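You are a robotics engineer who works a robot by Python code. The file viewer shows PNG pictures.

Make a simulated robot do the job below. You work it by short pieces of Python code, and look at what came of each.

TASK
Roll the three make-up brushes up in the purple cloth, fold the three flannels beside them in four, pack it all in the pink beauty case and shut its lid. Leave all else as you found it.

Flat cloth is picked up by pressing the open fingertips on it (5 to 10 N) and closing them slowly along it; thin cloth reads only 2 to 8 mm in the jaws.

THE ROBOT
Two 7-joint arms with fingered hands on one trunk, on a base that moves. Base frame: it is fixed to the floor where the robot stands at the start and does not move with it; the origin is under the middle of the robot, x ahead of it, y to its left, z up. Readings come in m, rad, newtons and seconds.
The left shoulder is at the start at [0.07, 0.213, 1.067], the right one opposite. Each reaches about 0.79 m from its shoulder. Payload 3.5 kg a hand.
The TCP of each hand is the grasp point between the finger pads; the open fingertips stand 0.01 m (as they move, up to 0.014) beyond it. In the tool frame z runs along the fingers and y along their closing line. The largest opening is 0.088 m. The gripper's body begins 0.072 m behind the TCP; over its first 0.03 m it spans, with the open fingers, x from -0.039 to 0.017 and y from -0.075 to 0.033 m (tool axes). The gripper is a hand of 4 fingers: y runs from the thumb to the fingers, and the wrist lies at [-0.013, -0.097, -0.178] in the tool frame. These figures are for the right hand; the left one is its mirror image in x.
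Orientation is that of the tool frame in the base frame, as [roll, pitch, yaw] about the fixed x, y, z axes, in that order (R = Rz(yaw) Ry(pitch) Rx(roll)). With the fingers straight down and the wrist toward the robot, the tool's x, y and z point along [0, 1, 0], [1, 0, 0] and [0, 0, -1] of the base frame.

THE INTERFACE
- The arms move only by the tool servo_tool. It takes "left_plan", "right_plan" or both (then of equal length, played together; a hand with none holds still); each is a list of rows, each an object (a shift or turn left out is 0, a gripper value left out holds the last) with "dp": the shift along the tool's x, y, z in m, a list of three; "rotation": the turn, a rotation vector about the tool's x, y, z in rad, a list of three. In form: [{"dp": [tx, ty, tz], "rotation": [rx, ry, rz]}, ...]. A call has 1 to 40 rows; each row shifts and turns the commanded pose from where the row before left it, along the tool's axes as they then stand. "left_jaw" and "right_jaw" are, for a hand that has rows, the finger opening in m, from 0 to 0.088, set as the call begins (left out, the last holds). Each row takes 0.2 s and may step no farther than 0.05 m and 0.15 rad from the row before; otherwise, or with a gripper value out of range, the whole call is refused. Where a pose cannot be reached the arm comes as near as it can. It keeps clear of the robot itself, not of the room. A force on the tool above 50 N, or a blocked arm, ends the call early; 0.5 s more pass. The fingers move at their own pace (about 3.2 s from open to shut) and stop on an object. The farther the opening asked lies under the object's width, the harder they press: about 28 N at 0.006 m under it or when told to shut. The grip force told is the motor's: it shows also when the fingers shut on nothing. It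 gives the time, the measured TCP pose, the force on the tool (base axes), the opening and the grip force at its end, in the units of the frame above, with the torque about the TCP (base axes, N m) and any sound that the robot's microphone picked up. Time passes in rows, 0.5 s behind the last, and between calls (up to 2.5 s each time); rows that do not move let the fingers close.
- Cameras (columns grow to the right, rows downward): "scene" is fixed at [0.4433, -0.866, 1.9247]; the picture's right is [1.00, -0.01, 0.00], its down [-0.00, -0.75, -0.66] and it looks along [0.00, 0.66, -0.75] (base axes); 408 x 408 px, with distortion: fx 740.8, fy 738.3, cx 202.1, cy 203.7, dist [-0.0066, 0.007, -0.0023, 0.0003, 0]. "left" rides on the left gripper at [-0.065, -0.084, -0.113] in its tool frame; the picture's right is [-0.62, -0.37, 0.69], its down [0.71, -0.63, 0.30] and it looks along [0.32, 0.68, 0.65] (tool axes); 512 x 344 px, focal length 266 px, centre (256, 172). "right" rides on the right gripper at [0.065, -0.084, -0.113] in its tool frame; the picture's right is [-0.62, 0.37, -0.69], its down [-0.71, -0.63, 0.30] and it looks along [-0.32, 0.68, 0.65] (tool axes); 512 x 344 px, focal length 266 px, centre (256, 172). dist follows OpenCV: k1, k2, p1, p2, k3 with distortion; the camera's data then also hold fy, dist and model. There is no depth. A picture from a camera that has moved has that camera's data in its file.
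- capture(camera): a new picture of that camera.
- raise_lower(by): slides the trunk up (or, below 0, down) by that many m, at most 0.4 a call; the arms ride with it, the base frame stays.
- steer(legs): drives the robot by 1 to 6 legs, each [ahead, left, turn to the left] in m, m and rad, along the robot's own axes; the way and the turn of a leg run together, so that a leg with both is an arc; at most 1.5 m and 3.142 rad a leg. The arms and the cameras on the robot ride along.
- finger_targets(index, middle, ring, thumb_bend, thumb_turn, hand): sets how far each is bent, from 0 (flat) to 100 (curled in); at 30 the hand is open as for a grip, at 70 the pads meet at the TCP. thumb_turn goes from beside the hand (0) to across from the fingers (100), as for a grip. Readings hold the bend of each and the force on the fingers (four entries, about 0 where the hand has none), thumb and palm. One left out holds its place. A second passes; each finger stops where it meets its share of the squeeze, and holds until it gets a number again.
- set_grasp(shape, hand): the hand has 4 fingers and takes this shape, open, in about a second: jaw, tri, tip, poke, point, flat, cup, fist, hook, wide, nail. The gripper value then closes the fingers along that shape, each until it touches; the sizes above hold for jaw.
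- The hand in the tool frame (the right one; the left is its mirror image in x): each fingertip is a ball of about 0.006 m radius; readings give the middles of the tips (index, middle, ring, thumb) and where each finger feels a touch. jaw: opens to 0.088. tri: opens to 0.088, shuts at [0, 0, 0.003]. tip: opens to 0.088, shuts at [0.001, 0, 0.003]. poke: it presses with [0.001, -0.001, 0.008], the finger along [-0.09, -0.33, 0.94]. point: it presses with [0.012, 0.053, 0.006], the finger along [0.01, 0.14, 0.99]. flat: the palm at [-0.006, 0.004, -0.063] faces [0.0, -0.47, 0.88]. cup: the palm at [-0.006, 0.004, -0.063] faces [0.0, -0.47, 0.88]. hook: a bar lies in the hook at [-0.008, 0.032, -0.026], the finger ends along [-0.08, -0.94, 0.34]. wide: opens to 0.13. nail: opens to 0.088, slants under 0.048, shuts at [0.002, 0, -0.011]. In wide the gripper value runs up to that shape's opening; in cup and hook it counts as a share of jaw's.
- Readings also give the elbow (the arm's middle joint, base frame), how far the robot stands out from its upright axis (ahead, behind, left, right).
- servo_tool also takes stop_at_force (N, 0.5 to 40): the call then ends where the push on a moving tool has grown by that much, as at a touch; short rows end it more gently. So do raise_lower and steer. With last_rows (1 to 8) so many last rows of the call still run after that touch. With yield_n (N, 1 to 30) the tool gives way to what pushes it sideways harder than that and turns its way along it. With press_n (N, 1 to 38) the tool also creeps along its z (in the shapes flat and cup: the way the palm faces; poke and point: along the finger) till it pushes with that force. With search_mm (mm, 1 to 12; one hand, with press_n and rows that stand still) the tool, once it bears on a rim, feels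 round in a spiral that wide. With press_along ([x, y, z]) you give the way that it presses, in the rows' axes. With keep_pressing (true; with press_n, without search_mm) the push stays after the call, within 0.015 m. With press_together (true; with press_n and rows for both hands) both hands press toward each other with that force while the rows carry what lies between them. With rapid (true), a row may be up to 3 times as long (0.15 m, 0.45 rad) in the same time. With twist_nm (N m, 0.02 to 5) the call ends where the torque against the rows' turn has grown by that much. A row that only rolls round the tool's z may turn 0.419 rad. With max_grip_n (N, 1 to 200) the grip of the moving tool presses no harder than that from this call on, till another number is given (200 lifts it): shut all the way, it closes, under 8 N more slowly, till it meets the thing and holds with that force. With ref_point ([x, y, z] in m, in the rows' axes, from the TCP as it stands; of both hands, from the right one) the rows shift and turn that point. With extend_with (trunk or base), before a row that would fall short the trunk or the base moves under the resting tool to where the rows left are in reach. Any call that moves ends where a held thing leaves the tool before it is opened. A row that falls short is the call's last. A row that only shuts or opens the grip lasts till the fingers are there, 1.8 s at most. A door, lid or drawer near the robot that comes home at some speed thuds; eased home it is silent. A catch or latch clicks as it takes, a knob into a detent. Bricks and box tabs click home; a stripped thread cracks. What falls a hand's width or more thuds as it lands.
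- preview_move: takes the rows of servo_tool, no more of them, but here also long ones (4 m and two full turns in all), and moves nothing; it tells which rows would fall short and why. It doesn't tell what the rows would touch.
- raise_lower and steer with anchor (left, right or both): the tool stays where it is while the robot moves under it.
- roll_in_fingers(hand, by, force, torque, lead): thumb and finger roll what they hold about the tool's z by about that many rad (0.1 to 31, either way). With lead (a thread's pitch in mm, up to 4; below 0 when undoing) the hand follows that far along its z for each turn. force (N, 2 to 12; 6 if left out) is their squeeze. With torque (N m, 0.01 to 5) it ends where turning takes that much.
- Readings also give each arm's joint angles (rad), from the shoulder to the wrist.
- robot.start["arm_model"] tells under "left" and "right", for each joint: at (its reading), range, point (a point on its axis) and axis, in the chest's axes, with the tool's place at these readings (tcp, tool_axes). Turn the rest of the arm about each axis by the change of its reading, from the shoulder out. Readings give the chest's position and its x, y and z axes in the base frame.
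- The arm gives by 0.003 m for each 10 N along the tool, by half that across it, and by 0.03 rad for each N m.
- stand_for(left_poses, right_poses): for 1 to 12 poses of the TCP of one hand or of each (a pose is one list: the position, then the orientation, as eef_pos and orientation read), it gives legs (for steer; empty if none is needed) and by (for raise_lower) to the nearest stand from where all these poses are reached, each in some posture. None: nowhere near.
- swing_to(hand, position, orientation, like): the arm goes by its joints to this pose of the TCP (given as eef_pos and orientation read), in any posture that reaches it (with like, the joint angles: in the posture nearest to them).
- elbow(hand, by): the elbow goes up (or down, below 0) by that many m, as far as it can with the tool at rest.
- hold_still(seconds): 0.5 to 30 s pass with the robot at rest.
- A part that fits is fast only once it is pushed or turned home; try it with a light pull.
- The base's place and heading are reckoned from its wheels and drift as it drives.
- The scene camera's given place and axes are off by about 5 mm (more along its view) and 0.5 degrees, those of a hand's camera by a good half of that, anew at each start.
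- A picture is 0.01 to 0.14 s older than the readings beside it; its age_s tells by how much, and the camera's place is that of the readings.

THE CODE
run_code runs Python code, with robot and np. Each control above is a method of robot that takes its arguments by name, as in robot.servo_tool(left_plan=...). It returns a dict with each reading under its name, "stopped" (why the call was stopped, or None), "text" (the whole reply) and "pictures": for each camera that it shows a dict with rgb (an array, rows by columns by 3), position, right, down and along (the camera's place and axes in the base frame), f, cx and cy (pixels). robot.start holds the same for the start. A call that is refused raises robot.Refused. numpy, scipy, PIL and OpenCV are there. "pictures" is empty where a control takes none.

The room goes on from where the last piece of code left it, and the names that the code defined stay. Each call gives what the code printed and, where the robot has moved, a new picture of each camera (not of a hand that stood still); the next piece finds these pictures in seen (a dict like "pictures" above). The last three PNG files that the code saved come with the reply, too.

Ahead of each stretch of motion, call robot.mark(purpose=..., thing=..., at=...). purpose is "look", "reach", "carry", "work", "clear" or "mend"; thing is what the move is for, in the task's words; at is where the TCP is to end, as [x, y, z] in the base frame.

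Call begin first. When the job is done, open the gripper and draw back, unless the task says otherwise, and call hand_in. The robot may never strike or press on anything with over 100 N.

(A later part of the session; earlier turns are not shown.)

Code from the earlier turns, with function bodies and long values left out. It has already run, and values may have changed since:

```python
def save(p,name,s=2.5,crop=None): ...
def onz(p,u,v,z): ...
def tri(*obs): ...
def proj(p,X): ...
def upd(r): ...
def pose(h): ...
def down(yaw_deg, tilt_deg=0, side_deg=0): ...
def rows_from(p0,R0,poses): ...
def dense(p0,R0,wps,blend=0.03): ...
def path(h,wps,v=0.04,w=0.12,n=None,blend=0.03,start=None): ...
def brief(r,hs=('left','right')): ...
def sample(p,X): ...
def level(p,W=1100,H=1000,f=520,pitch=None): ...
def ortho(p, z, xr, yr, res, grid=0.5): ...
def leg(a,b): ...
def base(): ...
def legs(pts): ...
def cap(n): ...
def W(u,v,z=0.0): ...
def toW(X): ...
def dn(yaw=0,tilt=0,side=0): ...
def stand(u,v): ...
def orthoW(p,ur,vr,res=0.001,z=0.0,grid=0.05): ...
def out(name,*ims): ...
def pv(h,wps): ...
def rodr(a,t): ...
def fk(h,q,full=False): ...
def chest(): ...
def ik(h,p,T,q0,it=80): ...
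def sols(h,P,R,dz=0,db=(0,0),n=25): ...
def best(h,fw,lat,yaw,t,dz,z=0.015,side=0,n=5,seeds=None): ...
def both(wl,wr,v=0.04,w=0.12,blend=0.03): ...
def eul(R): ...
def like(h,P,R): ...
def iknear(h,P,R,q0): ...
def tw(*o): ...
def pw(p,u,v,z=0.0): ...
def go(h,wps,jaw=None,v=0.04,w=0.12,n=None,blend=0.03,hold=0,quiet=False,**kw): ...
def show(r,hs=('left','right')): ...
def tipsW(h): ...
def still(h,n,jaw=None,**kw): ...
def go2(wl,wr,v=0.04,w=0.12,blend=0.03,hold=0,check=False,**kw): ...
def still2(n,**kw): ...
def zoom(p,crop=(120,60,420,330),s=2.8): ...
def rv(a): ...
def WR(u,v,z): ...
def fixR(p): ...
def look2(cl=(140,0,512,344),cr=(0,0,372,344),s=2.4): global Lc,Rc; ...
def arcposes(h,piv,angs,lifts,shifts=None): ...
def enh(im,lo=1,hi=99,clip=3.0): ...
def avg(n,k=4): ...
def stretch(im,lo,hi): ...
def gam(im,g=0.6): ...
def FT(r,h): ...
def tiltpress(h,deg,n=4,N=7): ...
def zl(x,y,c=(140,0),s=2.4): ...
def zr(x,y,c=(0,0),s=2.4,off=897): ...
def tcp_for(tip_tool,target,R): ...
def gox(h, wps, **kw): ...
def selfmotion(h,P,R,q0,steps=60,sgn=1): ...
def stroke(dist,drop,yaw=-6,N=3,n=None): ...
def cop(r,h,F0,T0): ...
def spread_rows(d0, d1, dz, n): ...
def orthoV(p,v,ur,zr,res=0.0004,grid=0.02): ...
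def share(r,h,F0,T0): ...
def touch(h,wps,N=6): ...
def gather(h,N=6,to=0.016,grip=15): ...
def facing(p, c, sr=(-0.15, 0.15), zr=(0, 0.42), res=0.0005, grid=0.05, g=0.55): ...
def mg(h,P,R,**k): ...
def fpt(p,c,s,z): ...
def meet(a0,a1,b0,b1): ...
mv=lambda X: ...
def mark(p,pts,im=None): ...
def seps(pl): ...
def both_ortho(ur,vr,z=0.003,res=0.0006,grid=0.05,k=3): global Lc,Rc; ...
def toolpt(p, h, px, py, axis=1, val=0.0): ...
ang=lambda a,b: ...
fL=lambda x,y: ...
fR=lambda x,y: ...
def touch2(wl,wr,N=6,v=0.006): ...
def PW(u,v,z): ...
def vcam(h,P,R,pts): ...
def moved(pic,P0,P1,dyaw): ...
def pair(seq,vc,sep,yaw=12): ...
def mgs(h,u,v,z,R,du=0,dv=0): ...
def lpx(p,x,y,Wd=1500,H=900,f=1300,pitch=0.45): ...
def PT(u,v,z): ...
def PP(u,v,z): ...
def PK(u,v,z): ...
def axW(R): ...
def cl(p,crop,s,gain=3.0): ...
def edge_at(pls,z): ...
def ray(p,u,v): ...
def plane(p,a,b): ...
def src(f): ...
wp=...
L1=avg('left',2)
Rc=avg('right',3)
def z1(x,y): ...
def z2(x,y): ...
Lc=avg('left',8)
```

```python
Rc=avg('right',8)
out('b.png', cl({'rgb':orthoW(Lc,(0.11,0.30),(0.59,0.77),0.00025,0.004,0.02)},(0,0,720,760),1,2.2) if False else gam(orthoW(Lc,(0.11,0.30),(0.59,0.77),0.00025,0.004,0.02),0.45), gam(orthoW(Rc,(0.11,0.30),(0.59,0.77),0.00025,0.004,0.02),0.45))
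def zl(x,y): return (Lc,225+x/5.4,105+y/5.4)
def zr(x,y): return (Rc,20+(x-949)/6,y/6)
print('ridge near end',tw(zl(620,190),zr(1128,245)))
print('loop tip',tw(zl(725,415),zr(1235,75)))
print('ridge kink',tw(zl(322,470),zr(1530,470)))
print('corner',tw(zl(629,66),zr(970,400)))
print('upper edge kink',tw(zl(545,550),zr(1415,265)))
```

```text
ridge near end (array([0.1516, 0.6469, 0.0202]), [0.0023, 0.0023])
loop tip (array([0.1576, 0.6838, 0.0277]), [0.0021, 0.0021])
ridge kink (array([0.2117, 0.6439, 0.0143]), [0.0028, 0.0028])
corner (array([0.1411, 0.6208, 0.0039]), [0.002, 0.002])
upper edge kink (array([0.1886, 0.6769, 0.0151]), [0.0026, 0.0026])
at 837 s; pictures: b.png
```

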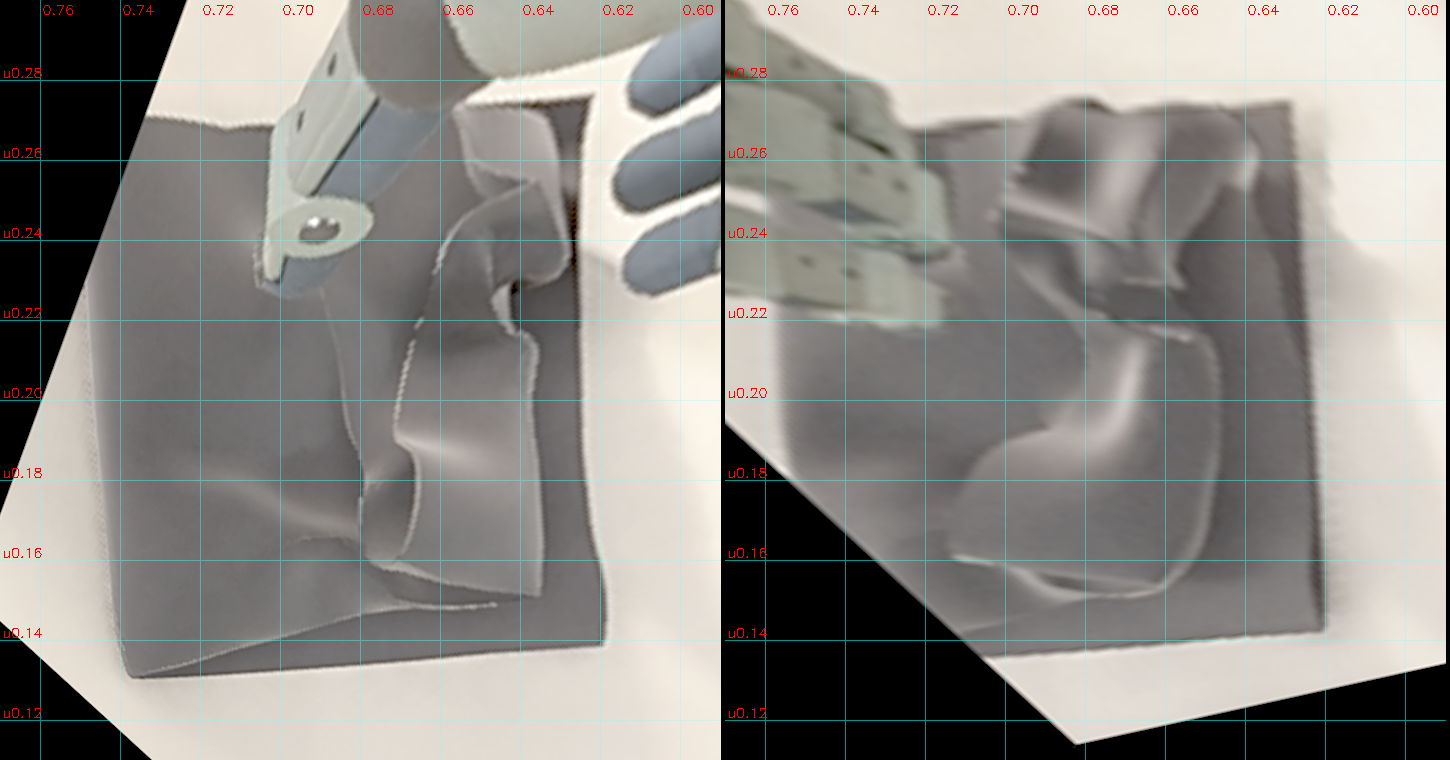

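```python
Rf=dn(-88,0.3)
robot.mark(purpose='mend',thing='black flannel',at=[float(x) for x in W(0.185,0.68,0.01)])
r=go('left',[(W(0.185,0.667,0.034),Rf)],jaw=0.06,v=0.01,hold=1)
r=touch('left',[(W(0.185,0.667,0.004),Rf)],4)
print(tipsW('left'))
L1=avg('left',2)
r=go('left',[(W(0.185,0.68,toW(pose('left')[0])[2]),Rf)],jaw=0.087,n=5,hold=2,press_n=4)
print(tipsW('left'))
Lc=avg('left',3); Rc=avg('right',3)
out('a.png', cl(L1,(130,0,512,344),2.4,2.6), cl(Lc,(130,0,512,344),2.4,2.6))
out('b.png', gam(orthoW(Lc,(0.11,0.30),(0.59,0.79),0.0003,0.004,0.02),0.45), gam(orthoW(Rc,(0.11,0.30),(0.59,0.79),0.0003,0.004,0.02),0.45))
```

```text
t 838.1 stopped: None
  left [0.1854 0.6673 0.0338] F [-0.3 -0.1 -0.9] gap 0.0613 grip 0.1 ff [0.0, 0.0, 0.1, 0.0, 0.0, 0.0] q [ 1.79 -0.08  0.33  1.05 -0.41 -0.6  -1.14]
left finger share 0.40 [0.  0.2 6.1] z [0.0069 0.0071 0.0099 0.0082]
[[0.1812 0.6302 0.0069]
 [0.1955 0.6311 0.0071]
 [0.2087 0.6312 0.0099]
 [0.1837 0.7039 0.0082]]
t 843.2 stopped: None
  left [0.1855 0.6795 0.0084] F [-0.4 -0.5  5. ] gap 0.0788 grip 0.0 ff [0.0, 0.1, 0.0, 0.0, 0.0, 0.1] q [ 1.73 -0.06  0.3   1.02 -0.44 -0.57 -1.18]
[[0.1815 0.6305 0.0074]
 [0.1965 0.6299 0.0057]
 [0.2101 0.6296 0.0084]
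 [0.1838 0.7283 0.0071]]
at 844 s; pictures: scene, left, a.png, b.png
```

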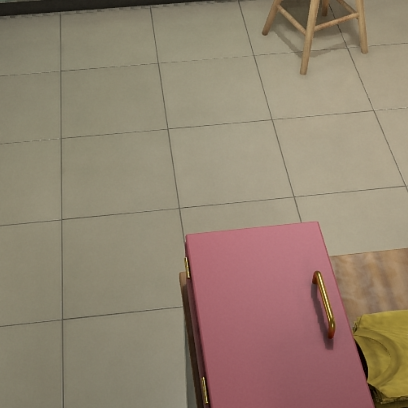

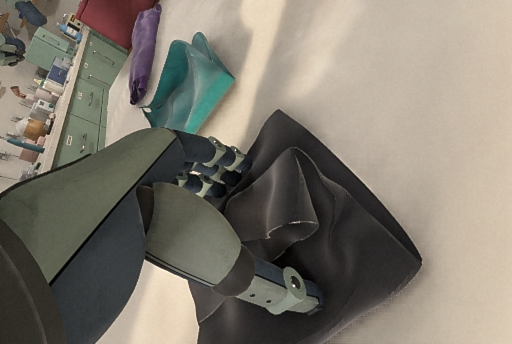

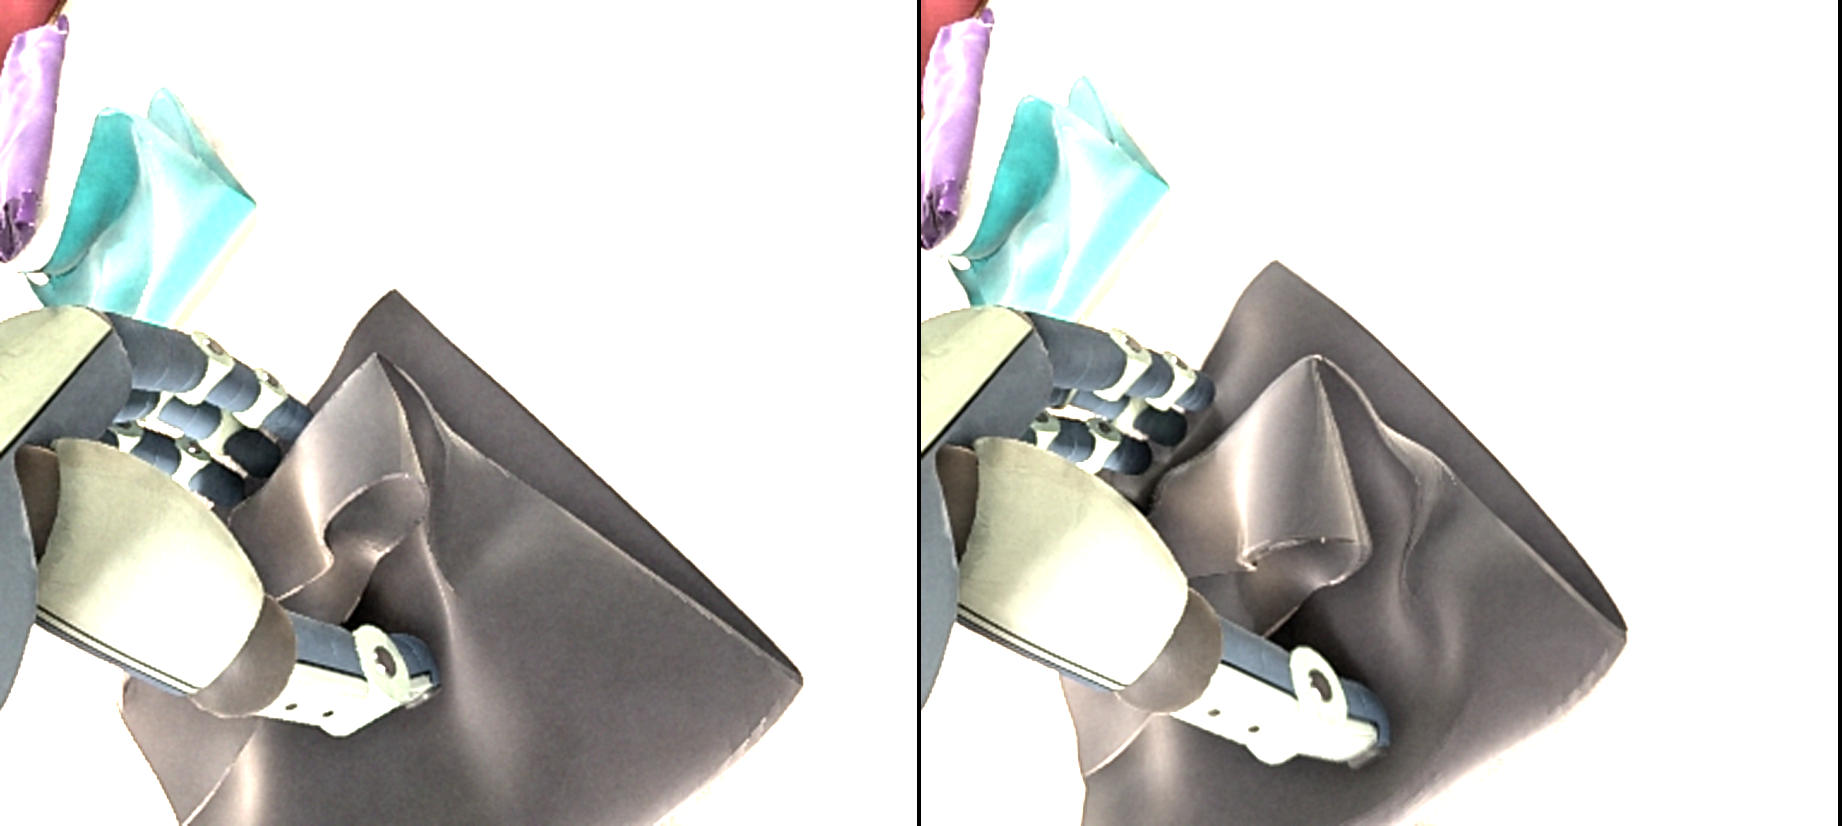

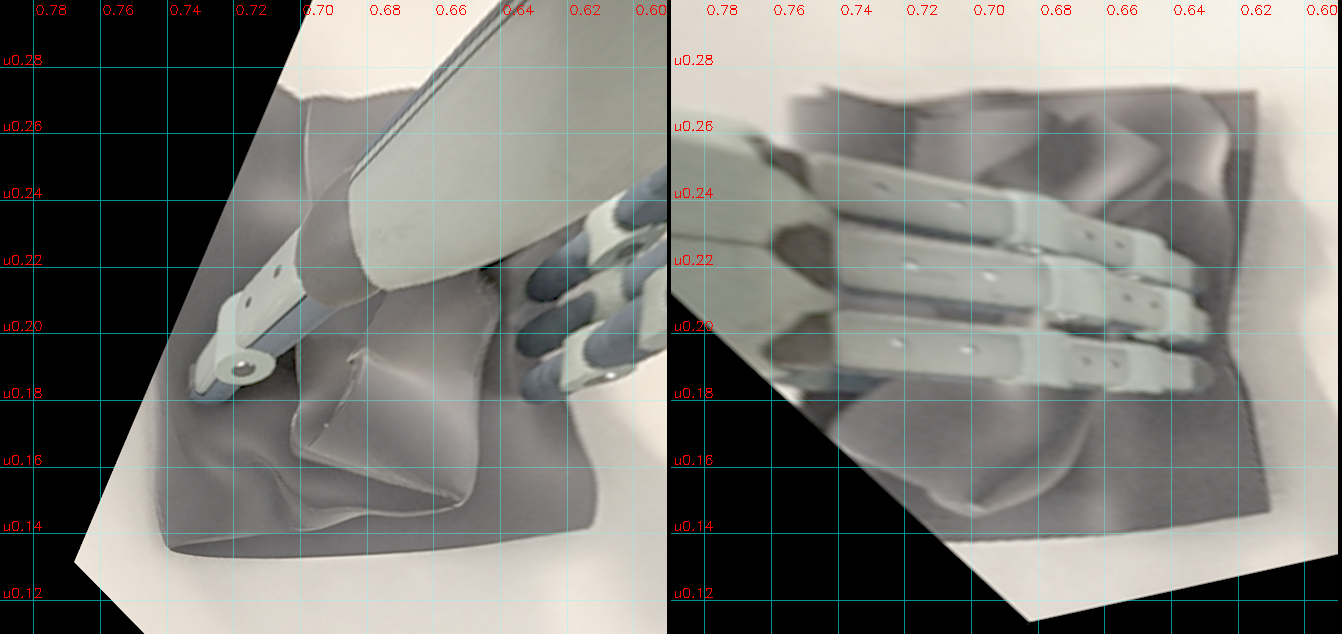

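```python
r=go('left',[(W(0.185,0.68,0.03),Rf),(W(0.18,0.695,0.06),Rf)],v=0.012,quiet=True)
r=go('left',[(W(0.176,0.722,0.052),Rf)],jaw=0.016,v=0.004,hold=7)
Lc=avg('left',4); Rc=avg('right',4)
out('a.png', cl(Lc,(130,0,512,344),2.4,2.6), cl(Rc,(0,0,260,200),3.4,2.6))
out('b.png', gam(orthoW(Lc,(0.11,0.30),(0.59,0.79),0.0003,0.004,0.02),0.45), gam(orthoW(Rc,(0.11,0.30),(0.59,0.79),0.0003,0.004,0.02),0.45))
```

```text
t 851.1 stopped: None
  left [0.1762 0.7217 0.0522] F [-0.2 -0.2 -1.1] gap 0.0184 grip 0.0 ff [0.0, 0.0, 0.0, 0.0, 0.0, 0.0] q [ 1.91  0.03  0.25  1.23 -0.48 -0.57 -1.2 ]
at 851 s; pictures: scene, left, a.png, b.png
```

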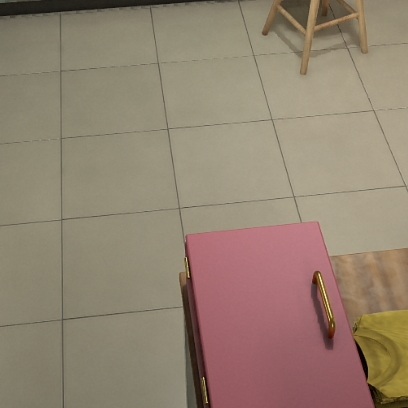

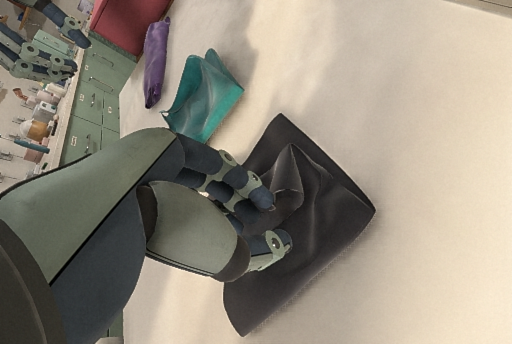

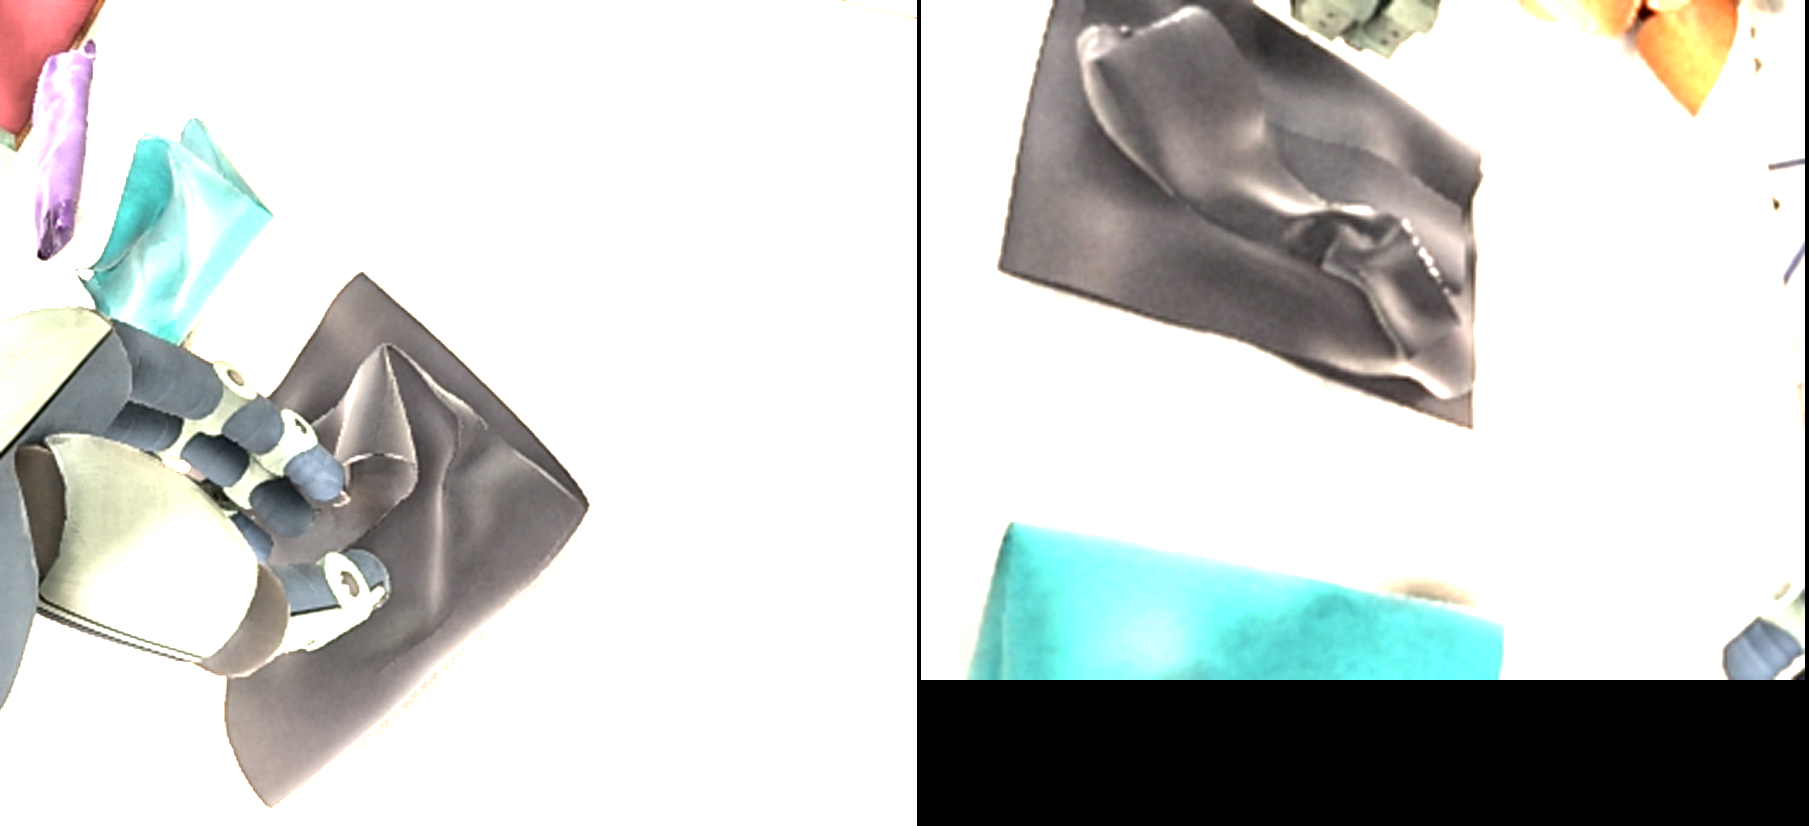

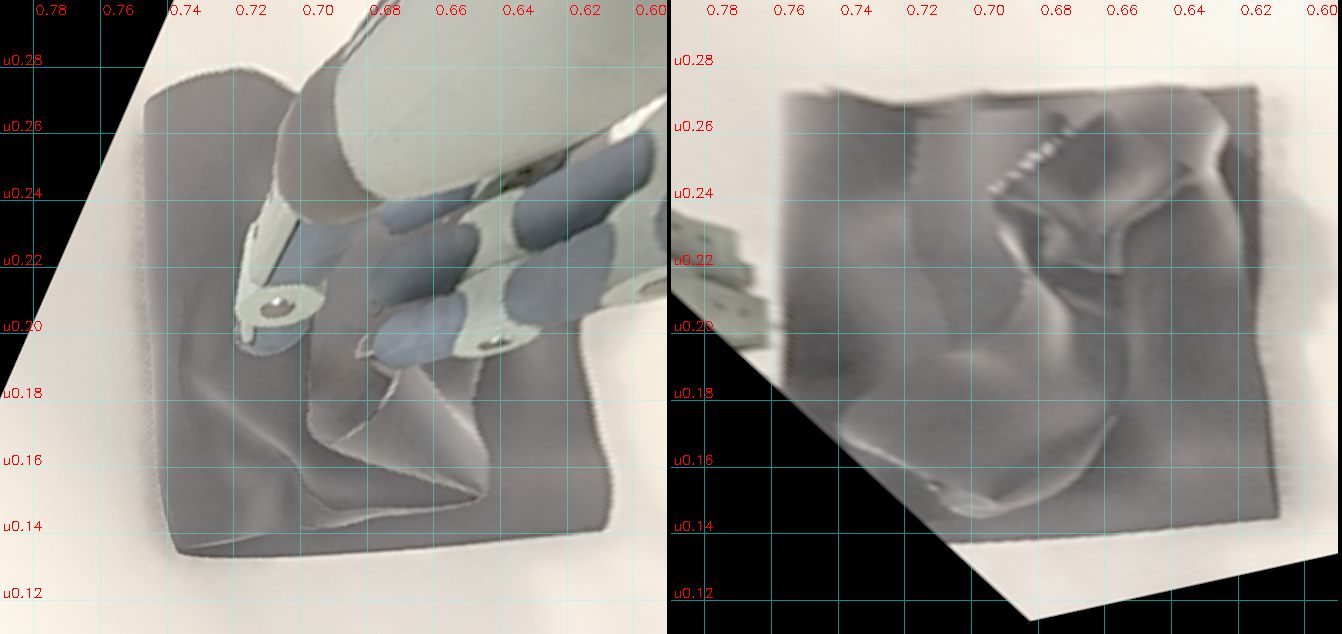

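```python
robot.mark(purpose='work',thing='black flannel',at=[float(x) for x in W(0.195,0.683,0.01)])
r=go('left',[(W(0.196,0.717,0.022),Rf)],v=0.012,quiet=True)
r=go('left',[(W(0.196,0.717,0.004),Rf)],v=0.004,stop_at_force=2.0)
print(tipsW('left'))
L1=avg('left',2)
z0=toW(pose('left')[0])[2]
r=go('left',[(W(0.195,0.682,z0),Rf)],jaw=0.088,n=13,hold=2,press_n=3)
print(tipsW('left'))
Lc=avg('left',3); Rc=avg('right',3)
out('a.png', cl(L1,(130,0,512,344),2.4,2.6), cl(Lc,(130,0,512,344),2.4,2.6))
out('b.png', gam(orthoW(Lc,(0.11,0.30),(0.59,0.79),0.0003,0.004,0.02),0.45), cl(Rc,(0,0,260,200),3.4,2.6))
```

```text
t 854.3 stopped: stopped in row 7 (left hand): the force on the tool changed by as much as was asked; the commanded pose now lies on the row's line, as far along as the tool got
  left [0.1959 0.7168 0.0097] F [-0.1 -0.3  1.5] gap 0.0097 grip 3.4 ff [0.0, 0.0, 0.0, 0.1, 0.0, 0.1] q [ 1.73  0.    0.27  1.01 -0.48 -0.61 -1.2 ]
[[0.1916 0.7072 0.0083]
 [0.2053 0.7077 0.007 ]
 [0.2194 0.7114 0.0087]
 [0.1959 0.7234 0.0087]]
t 857.4 stopped: None
  left [0.1956 0.683  0.0102] F [-0.1  1.2  2.8] gap 0.0875 grip 0.1 ff [0.0, 0.1, 0.1, 0.0, 0.1, 0.1] q [ 1.7  -0.06  0.3   0.94 -0.45 -0.63 -1.16]
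[[0.1921 0.634  0.0072]
 [0.2055 0.6328 0.0085]
 [0.2206 0.6337 0.0102]
 [0.1937 0.7332 0.0088]]
at 857 s; pictures: scene, left, a.png, b.png
```

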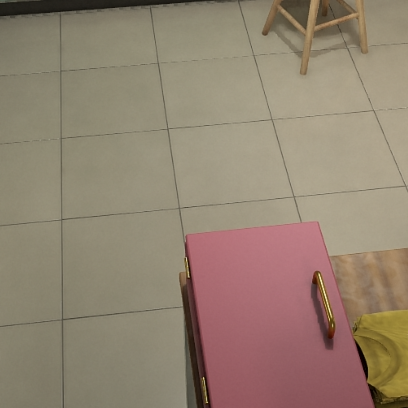

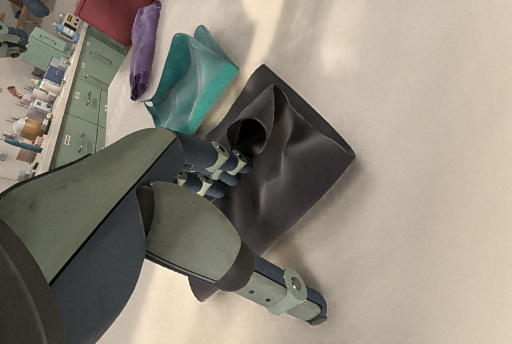

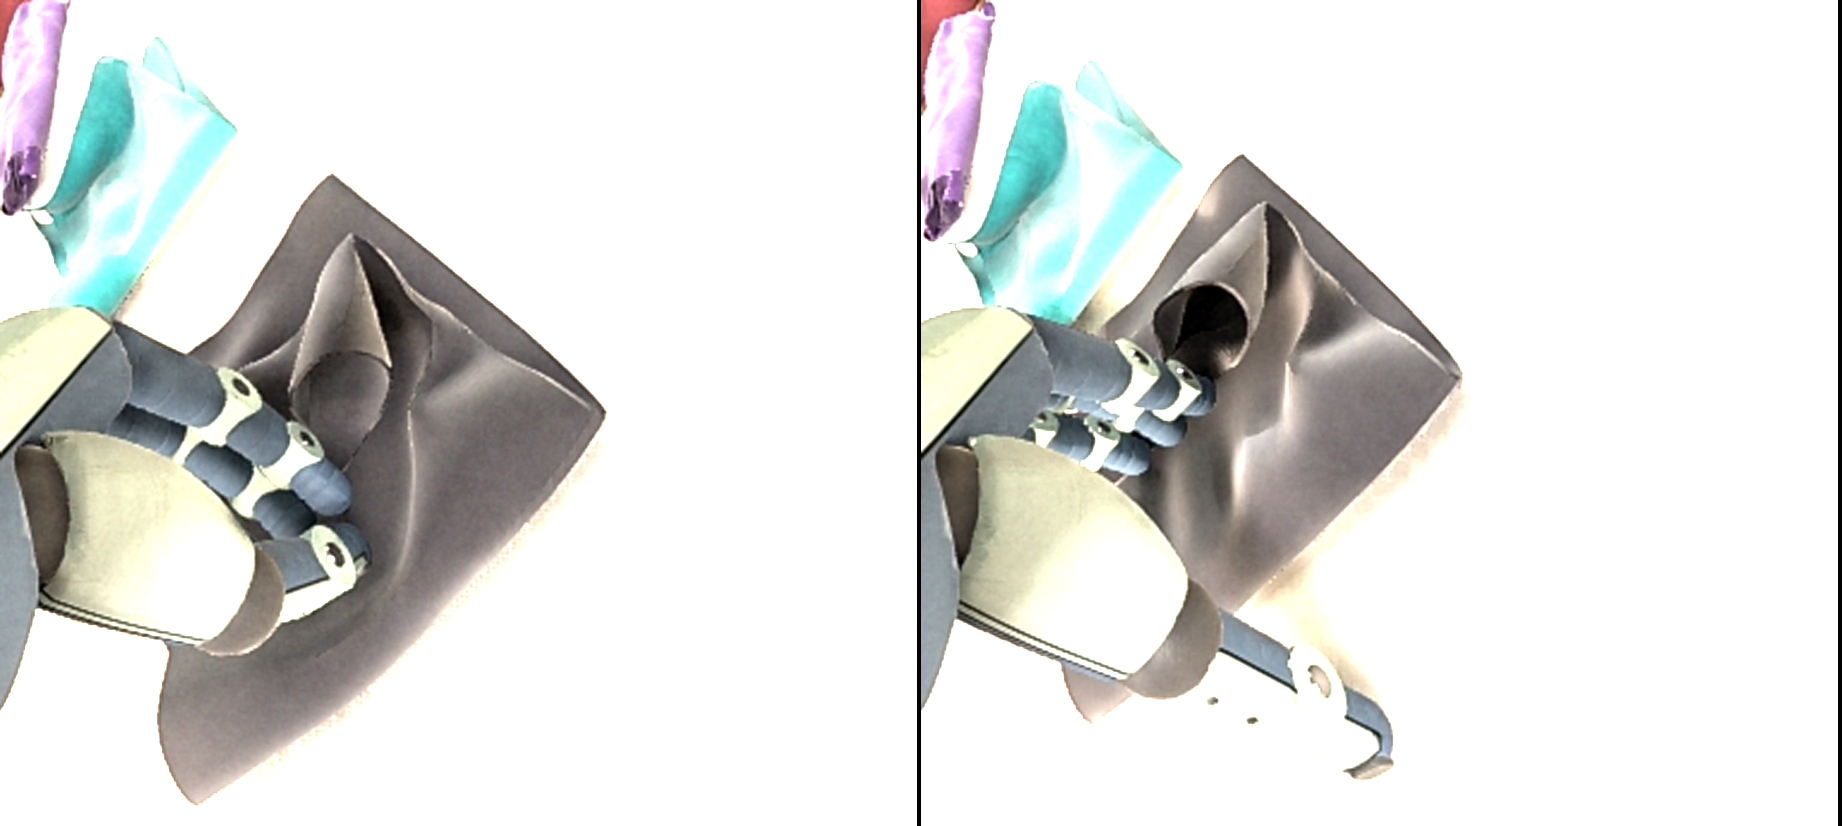

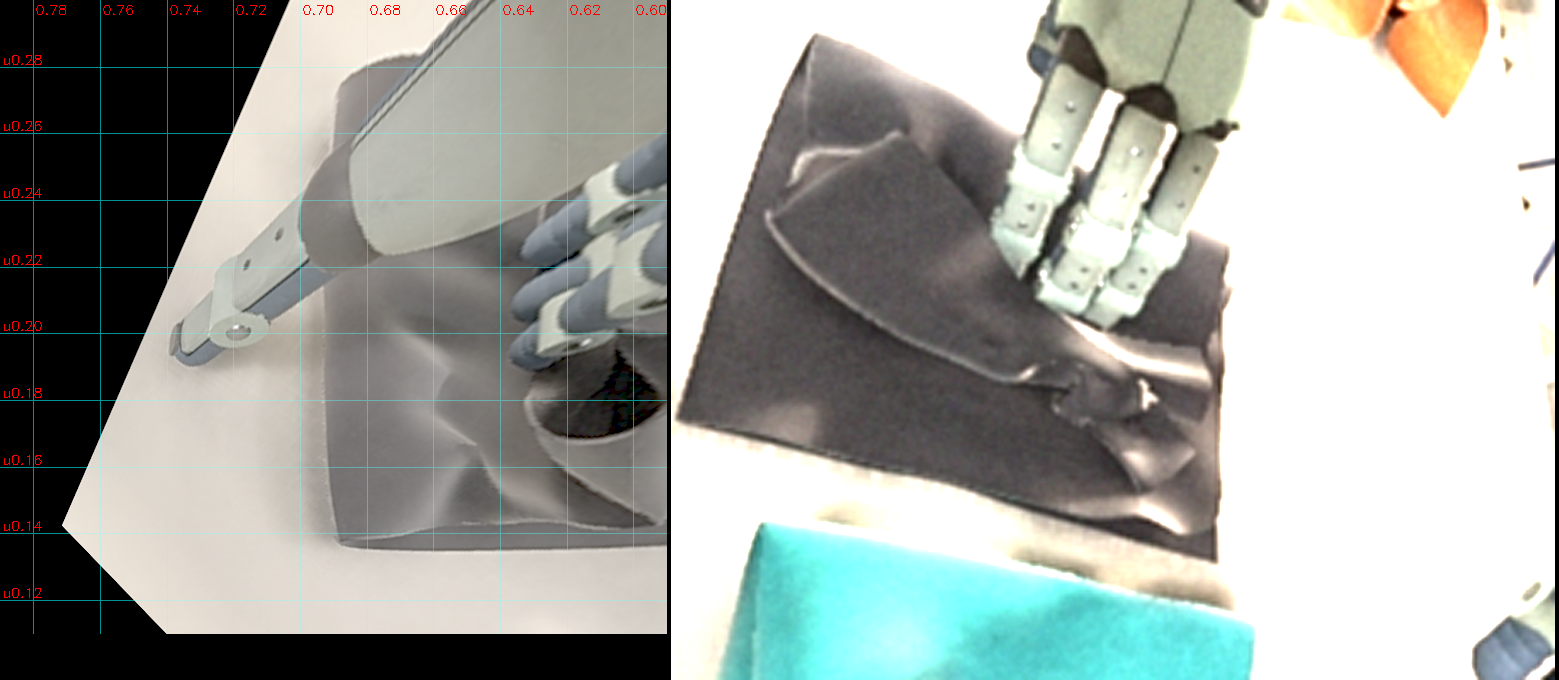

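```python
robot.mark(purpose='mend',thing='black flannel',at=[float(x) for x in W(0.17,0.69,0.04)])
z0=toW(pose('left')[0])[2]
r=go('left',[(W(0.193,0.728,z0),Rf)],v=0.008,press_n=3)
r=go('left',[(W(0.193,0.738,0.035),Rf),(W(0.18,0.73,0.075),Rf)],v=0.012,quiet=True)
r=go('left',[(W(0.172,0.69,0.08),Rf)],jaw=0.05,v=0.008,hold=3)
Lc=avg('left',6); Rc=avg('right',6)
out('a.png', cl(Lc,(200,80,420,300),4.2,2.6), cl(Rc,(0,0,200,150),5,2.6))
out('b.png', gam(orthoW(Lc,(0.11,0.30),(0.57,0.77),0.0003,0.004,0.02),0.45), gam(orthoW(Rc,(0.11,0.30),(0.57,0.77),0.0003,0.004,0.02),0.45))
```

```text
t 859.5 stopped: None
  left [0.1926 0.7261 0.0097] F [-0.3 -1.8  4. ] gap 0.0856 grip 0.1 ff [0.0, 0.0, 0.0, 0.0, 0.0, 0.0] q [ 1.74  0.03  0.25  1.03 -0.5  -0.61 -1.21]
t 863.6 stopped: None
  left [0.172  0.69   0.0803] F [-0.3 -0.1 -1.1] gap 0.051 grip 0.0 ff [0.1, 0.0, 0.1, 0.1, 0.0, 0.1] q [ 1.98 -0.03  0.28  1.26 -0.48 -0.56 -1.12]
at 864 s; pictures: scene, left, a.png, b.png
```

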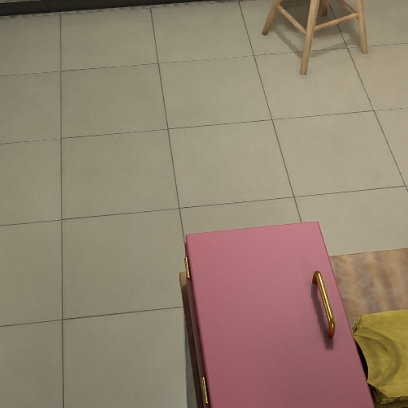

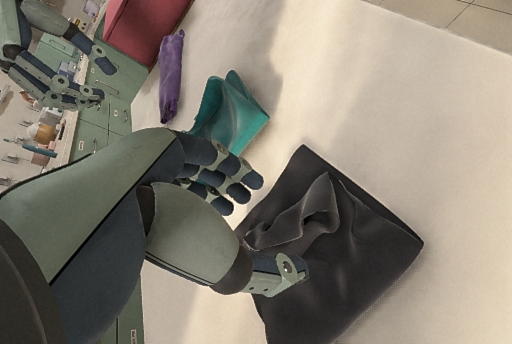

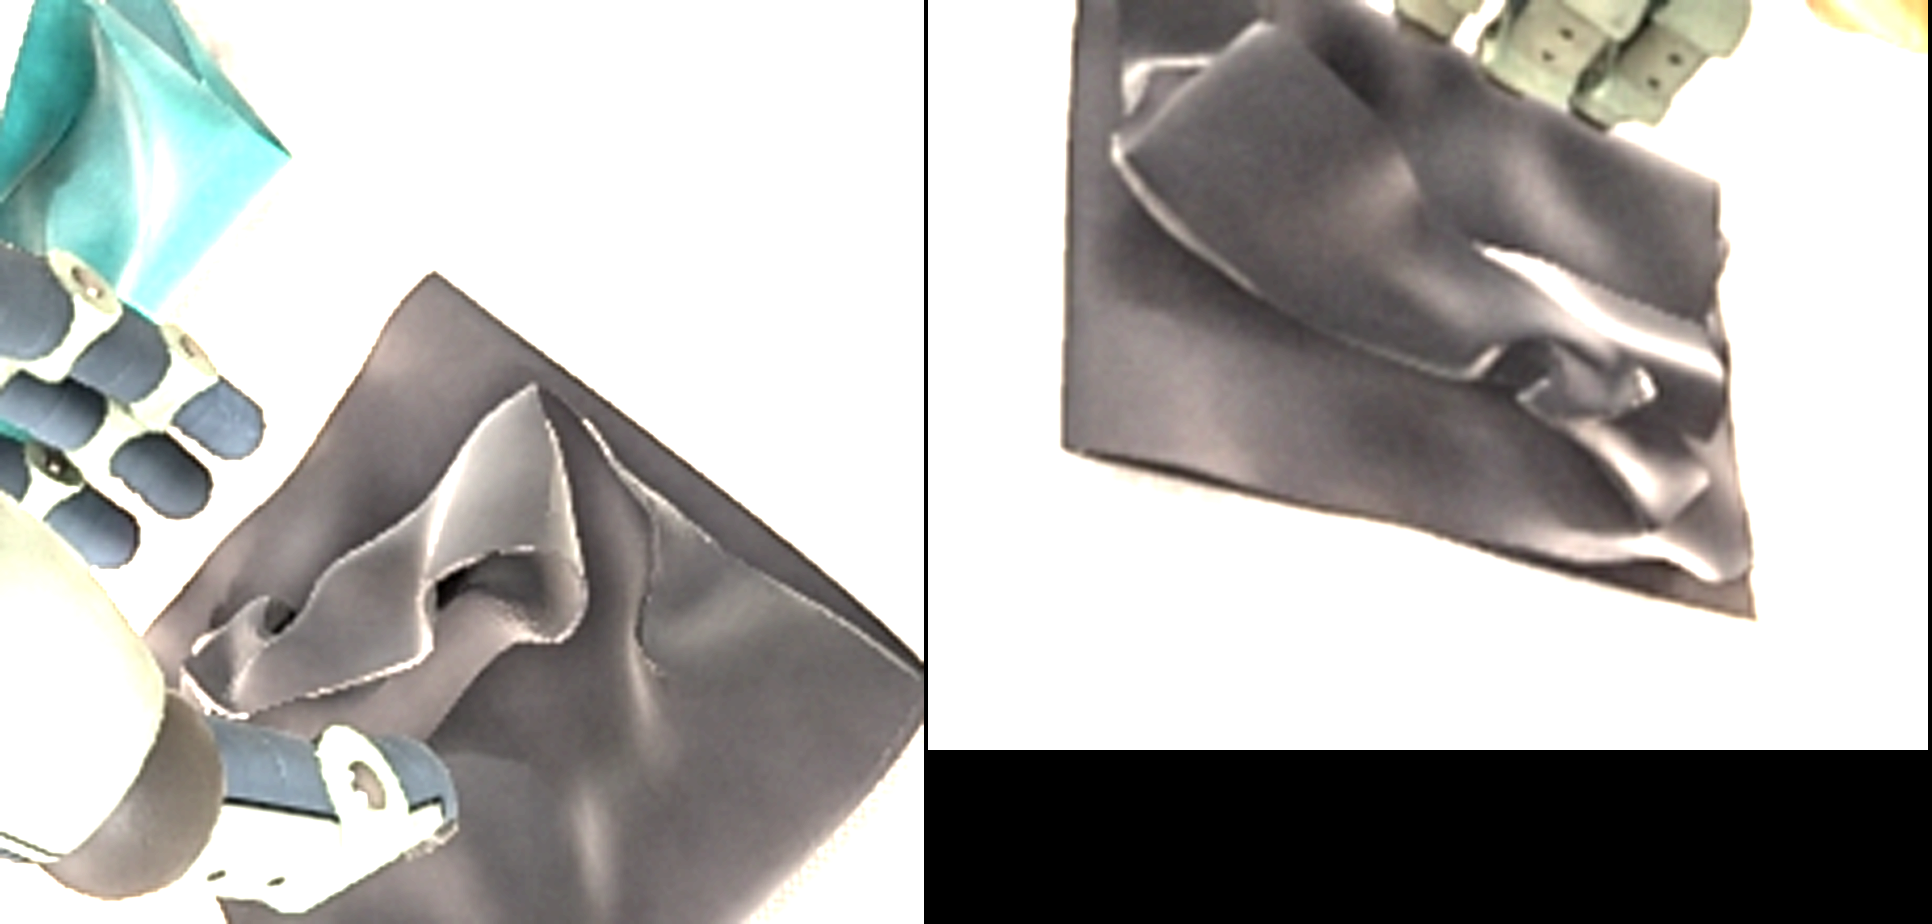

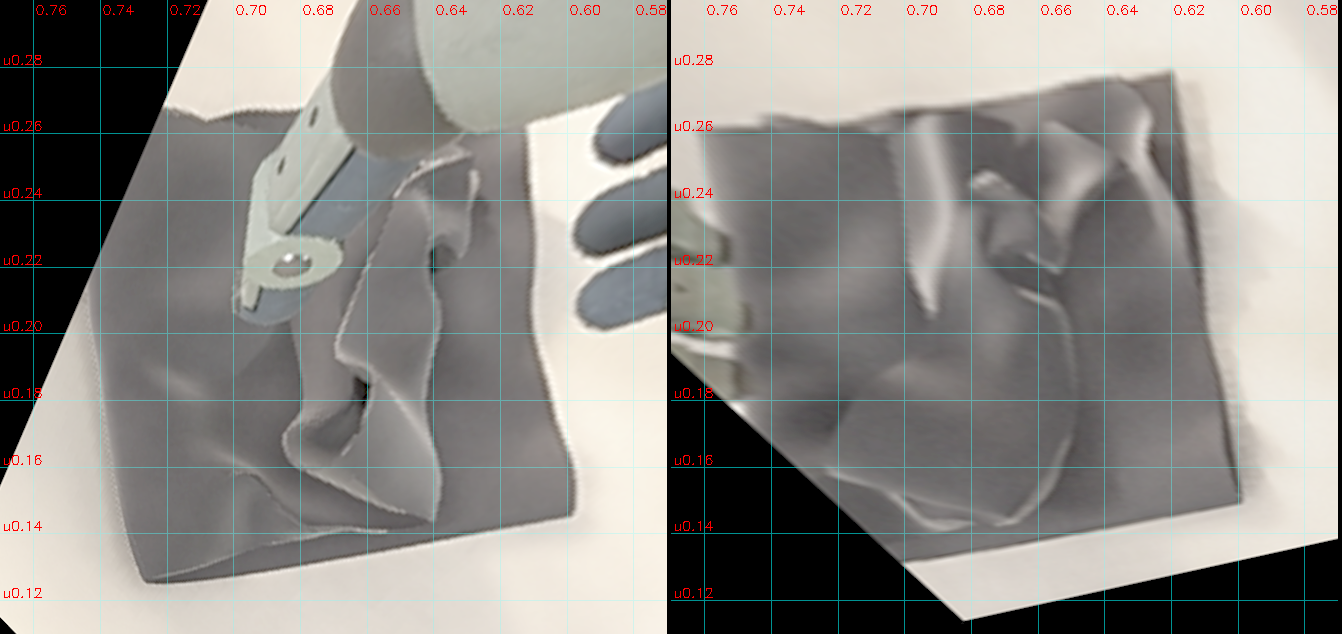

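```python
def zl(x,y): return (Lc,200+x/4.2,80+y/4.2)
def zr(x,y): return (Rc,(x-928)/5,y/5)
print(toW(Lc['position']),toW(Rc['position']))
print('cone top',tw(zl(545,548),zr(1262,25)))
print('cone top2',tw(zl(575,565),zr(1262,25)))
print('hinge near',tw(zl(535,385),zr(1117,150)))
print('corner',tw(zl(435,272),zr(1066,446)))
print('upper kink',tw(zl(430,582),zr(1415,180)))
print('upper kink2',tw(zl(425,655),zr(1450,240)))
print('curl start',tw(zl(455,705),zr(1480,245)),tw(zl(475,675),zr(1480,245)),tw(zl(435,735),zr(1530,255)))
for z in (0.01,0.015,0.02,0.025): print(z,'lip',pw(*zl(560,640),z),pw(*zl(510,645),z),pw(*zl(470,685),z),pw(*zl(430,738),z), pw(*zr(1600,280),z),pw(*zr(1705,325),z))
```

```text
[0.1043 0.7728 0.1917] [0.1437 0.4193 0.2557]
cone top (array([0.155 , 0.6857, 0.0332]), [0.0022, 0.0022])
cone top2 (array([0.1544, 0.6896, 0.0298]), [0.003, 0.003])
hinge near (array([0.1422, 0.6525, 0.0201]), [0.0018, 0.0018])
corner (array([0.1479, 0.5995, 0.0034]), [0.0022, 0.0022])
upper kink (array([0.1815, 0.6723, 0.0275]), [0.0056, 0.0056])
upper kink2 (array([0.1939, 0.6756, 0.0148]), [0.004, 0.004])
curl start (array([0.1989, 0.684 , 0.0087]), [0.0062, 0.0062]) (array([0.1954, 0.682 , 0.0093]), [0.0095, 0.0095]) (array([0.2071, 0.6863, 0.0099]), [0.008, 0.008])
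0.01 lip [0.1673 0.6882 0.01  ] [0.1758 0.6829 0.01  ] [0.1867 0.6838 0.01  ] [0.1993 0.6867 0.01  ] [0.2312 0.6947 0.01  ] [0.2578 0.6986 0.01  ]
0.015 lip [0.1655 0.6906 0.015 ] [0.1738 0.6854 0.015 ] [0.1845 0.6863 0.015 ] [0.1967 0.6891 0.015 ] [0.2294 0.6891 0.015 ] [0.2554 0.6929 0.015 ]
0.02 lip [0.1638 0.6929 0.02  ] [0.1718 0.6879 0.02  ] [0.1822 0.6887 0.02  ] [0.1941 0.6914 0.02  ] [0.2276 0.6835 0.02  ] [0.2531 0.6872 0.02  ]
0.025 lip [0.1621 0.6952 0.025 ] [0.1699 0.6903 0.025 ] [0.1799 0.6912 0.025 ] [0.1915 0.6938 0.025 ] [0.2258 0.6779 0.025 ] [0.2508 0.6816 0.025 ]
at 864 s; pictures: none, as the robot has not moved
```

```python
Rg=dn(-82,28)
print(mg('left',W(0.166,0.678,0.023),Rg)[0])
robot.mark(purpose='reach',thing='black flannel',at=[float(x) for x in W(0.166,0.678,0.023)])
r=go('left',[(W(0.165,0.694,0.048),Rg),(W(0.166,0.684,0.027),Rg),(W(0.166,0.676,0.0225),Rg)],jaw=0.036,v=0.008,w=0.1,blend=0.008,hold=1)
print(tipsW('left'))
Lc=avg('left',4); Rc=avg('right',4)
out('a.png', cl(Lc,(180,110,400,330),4.2,2.6), cl(Rc,(0,0,200,150),5,2.6))
```

```text
0.88
t 866.1 stopped: None
  left [0.1662 0.6766 0.0232] F [0.  0.9 0.9] gap 0.0354 grip 0.1 ff [0.0, 0.0, 0.1, 0.1, 0.1, 0.1] q [ 1.61  0.19  0.4   1.18 -0.79 -0.34 -1.29]
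[[0.1654 0.6543 0.0317]
 [0.1778 0.6554 0.0314]
 [0.1921 0.6596 0.034 ]
 [0.1633 0.6971 0.009 ]]
at 866 s; pictures: scene, left, a.png
```

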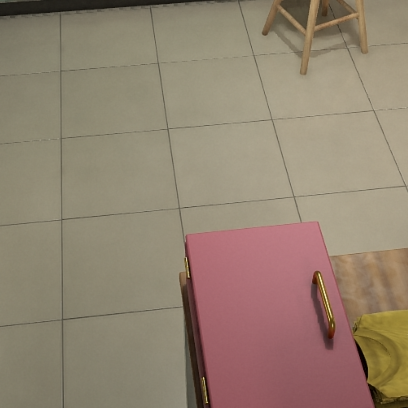

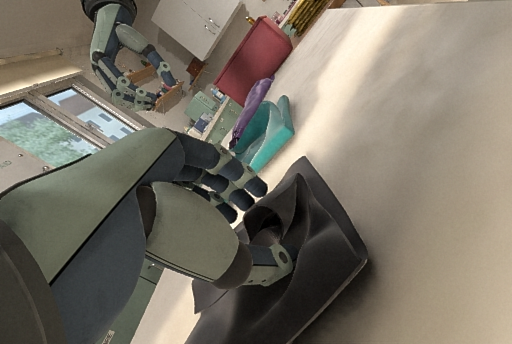

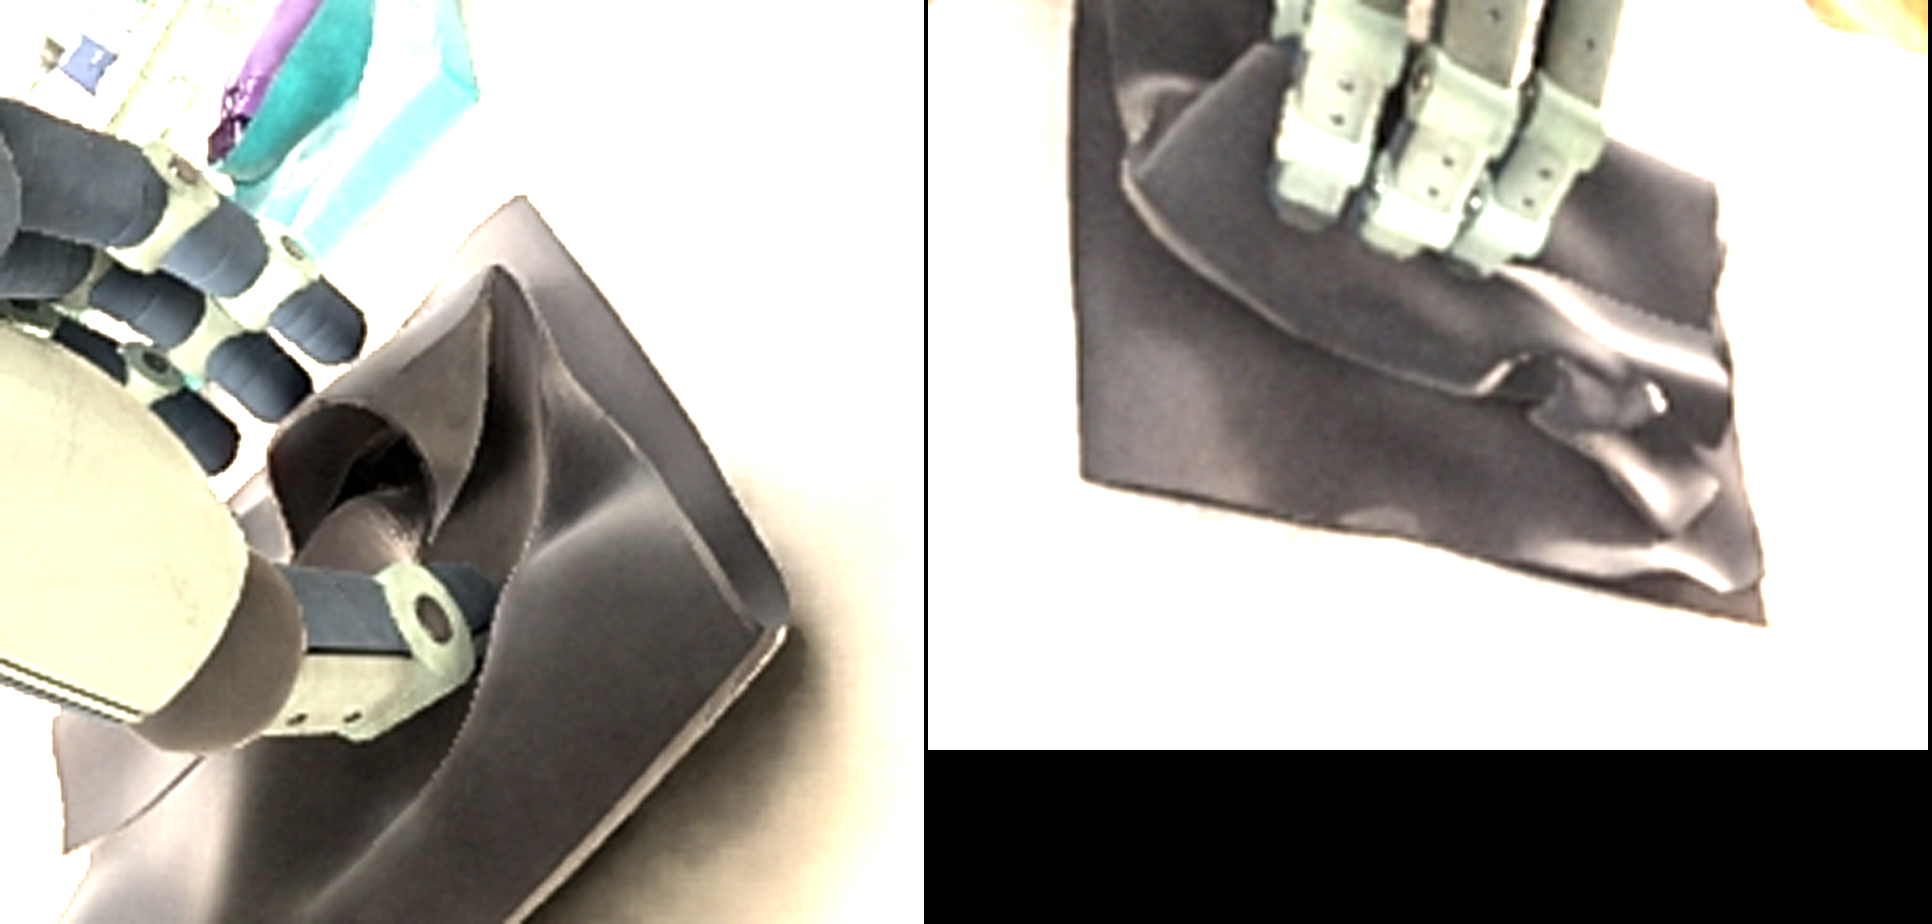

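```python
r=go('left',[(W(0.166,0.675,0.0235),Rg)],jaw=0,n=2,hold=4,max_grip_n=9)
L1=avg('left',2)
robot.mark(purpose='work',thing='black flannel',at=[float(x) for x in W(0.16,0.70,0.115)])
r=gox('left',[(W(0.163,0.675,0.05),dn(-82,20)),(W(0.158,0.69,0.095),dn(-82,8)),(W(0.156,0.705,0.118),dn(-82,0))],v=0.01,hold=3)
Lc=avg('left',4); Rc=avg('right',4)
out('a.png', cl(L1,(180,110,400,330),3.4,2.6), cl(Lc,(130,0,512,344),2.6,2.6))
out('b.png', cl(Rc,(0,0,260,200),3.4,2.6))
```

```text
t 867.8 stopped: None
  left [0.1665 0.674  0.0222] F [ 0.1  0.1 -1.5] gap 0.0 grip 2.5 ff [0.0, 0.0, 0.1, 0.0, 0.1, 0.0] q [ 1.61  0.19  0.4   1.18 -0.78 -0.34 -1.28]
t 871.0 stopped: None
  left [0.1557 0.7049 0.1182] F [-0.4 -0.  -0.8] gap 0.0 grip 9.2 ff [0.0, 0.0, 0.1, 0.0, 0.0, 0.0] q [ 2.16  0.01  0.26  1.48 -0.45 -0.46 -1.06]
at 871 s; pictures: scene, left, a.png, b.png
```

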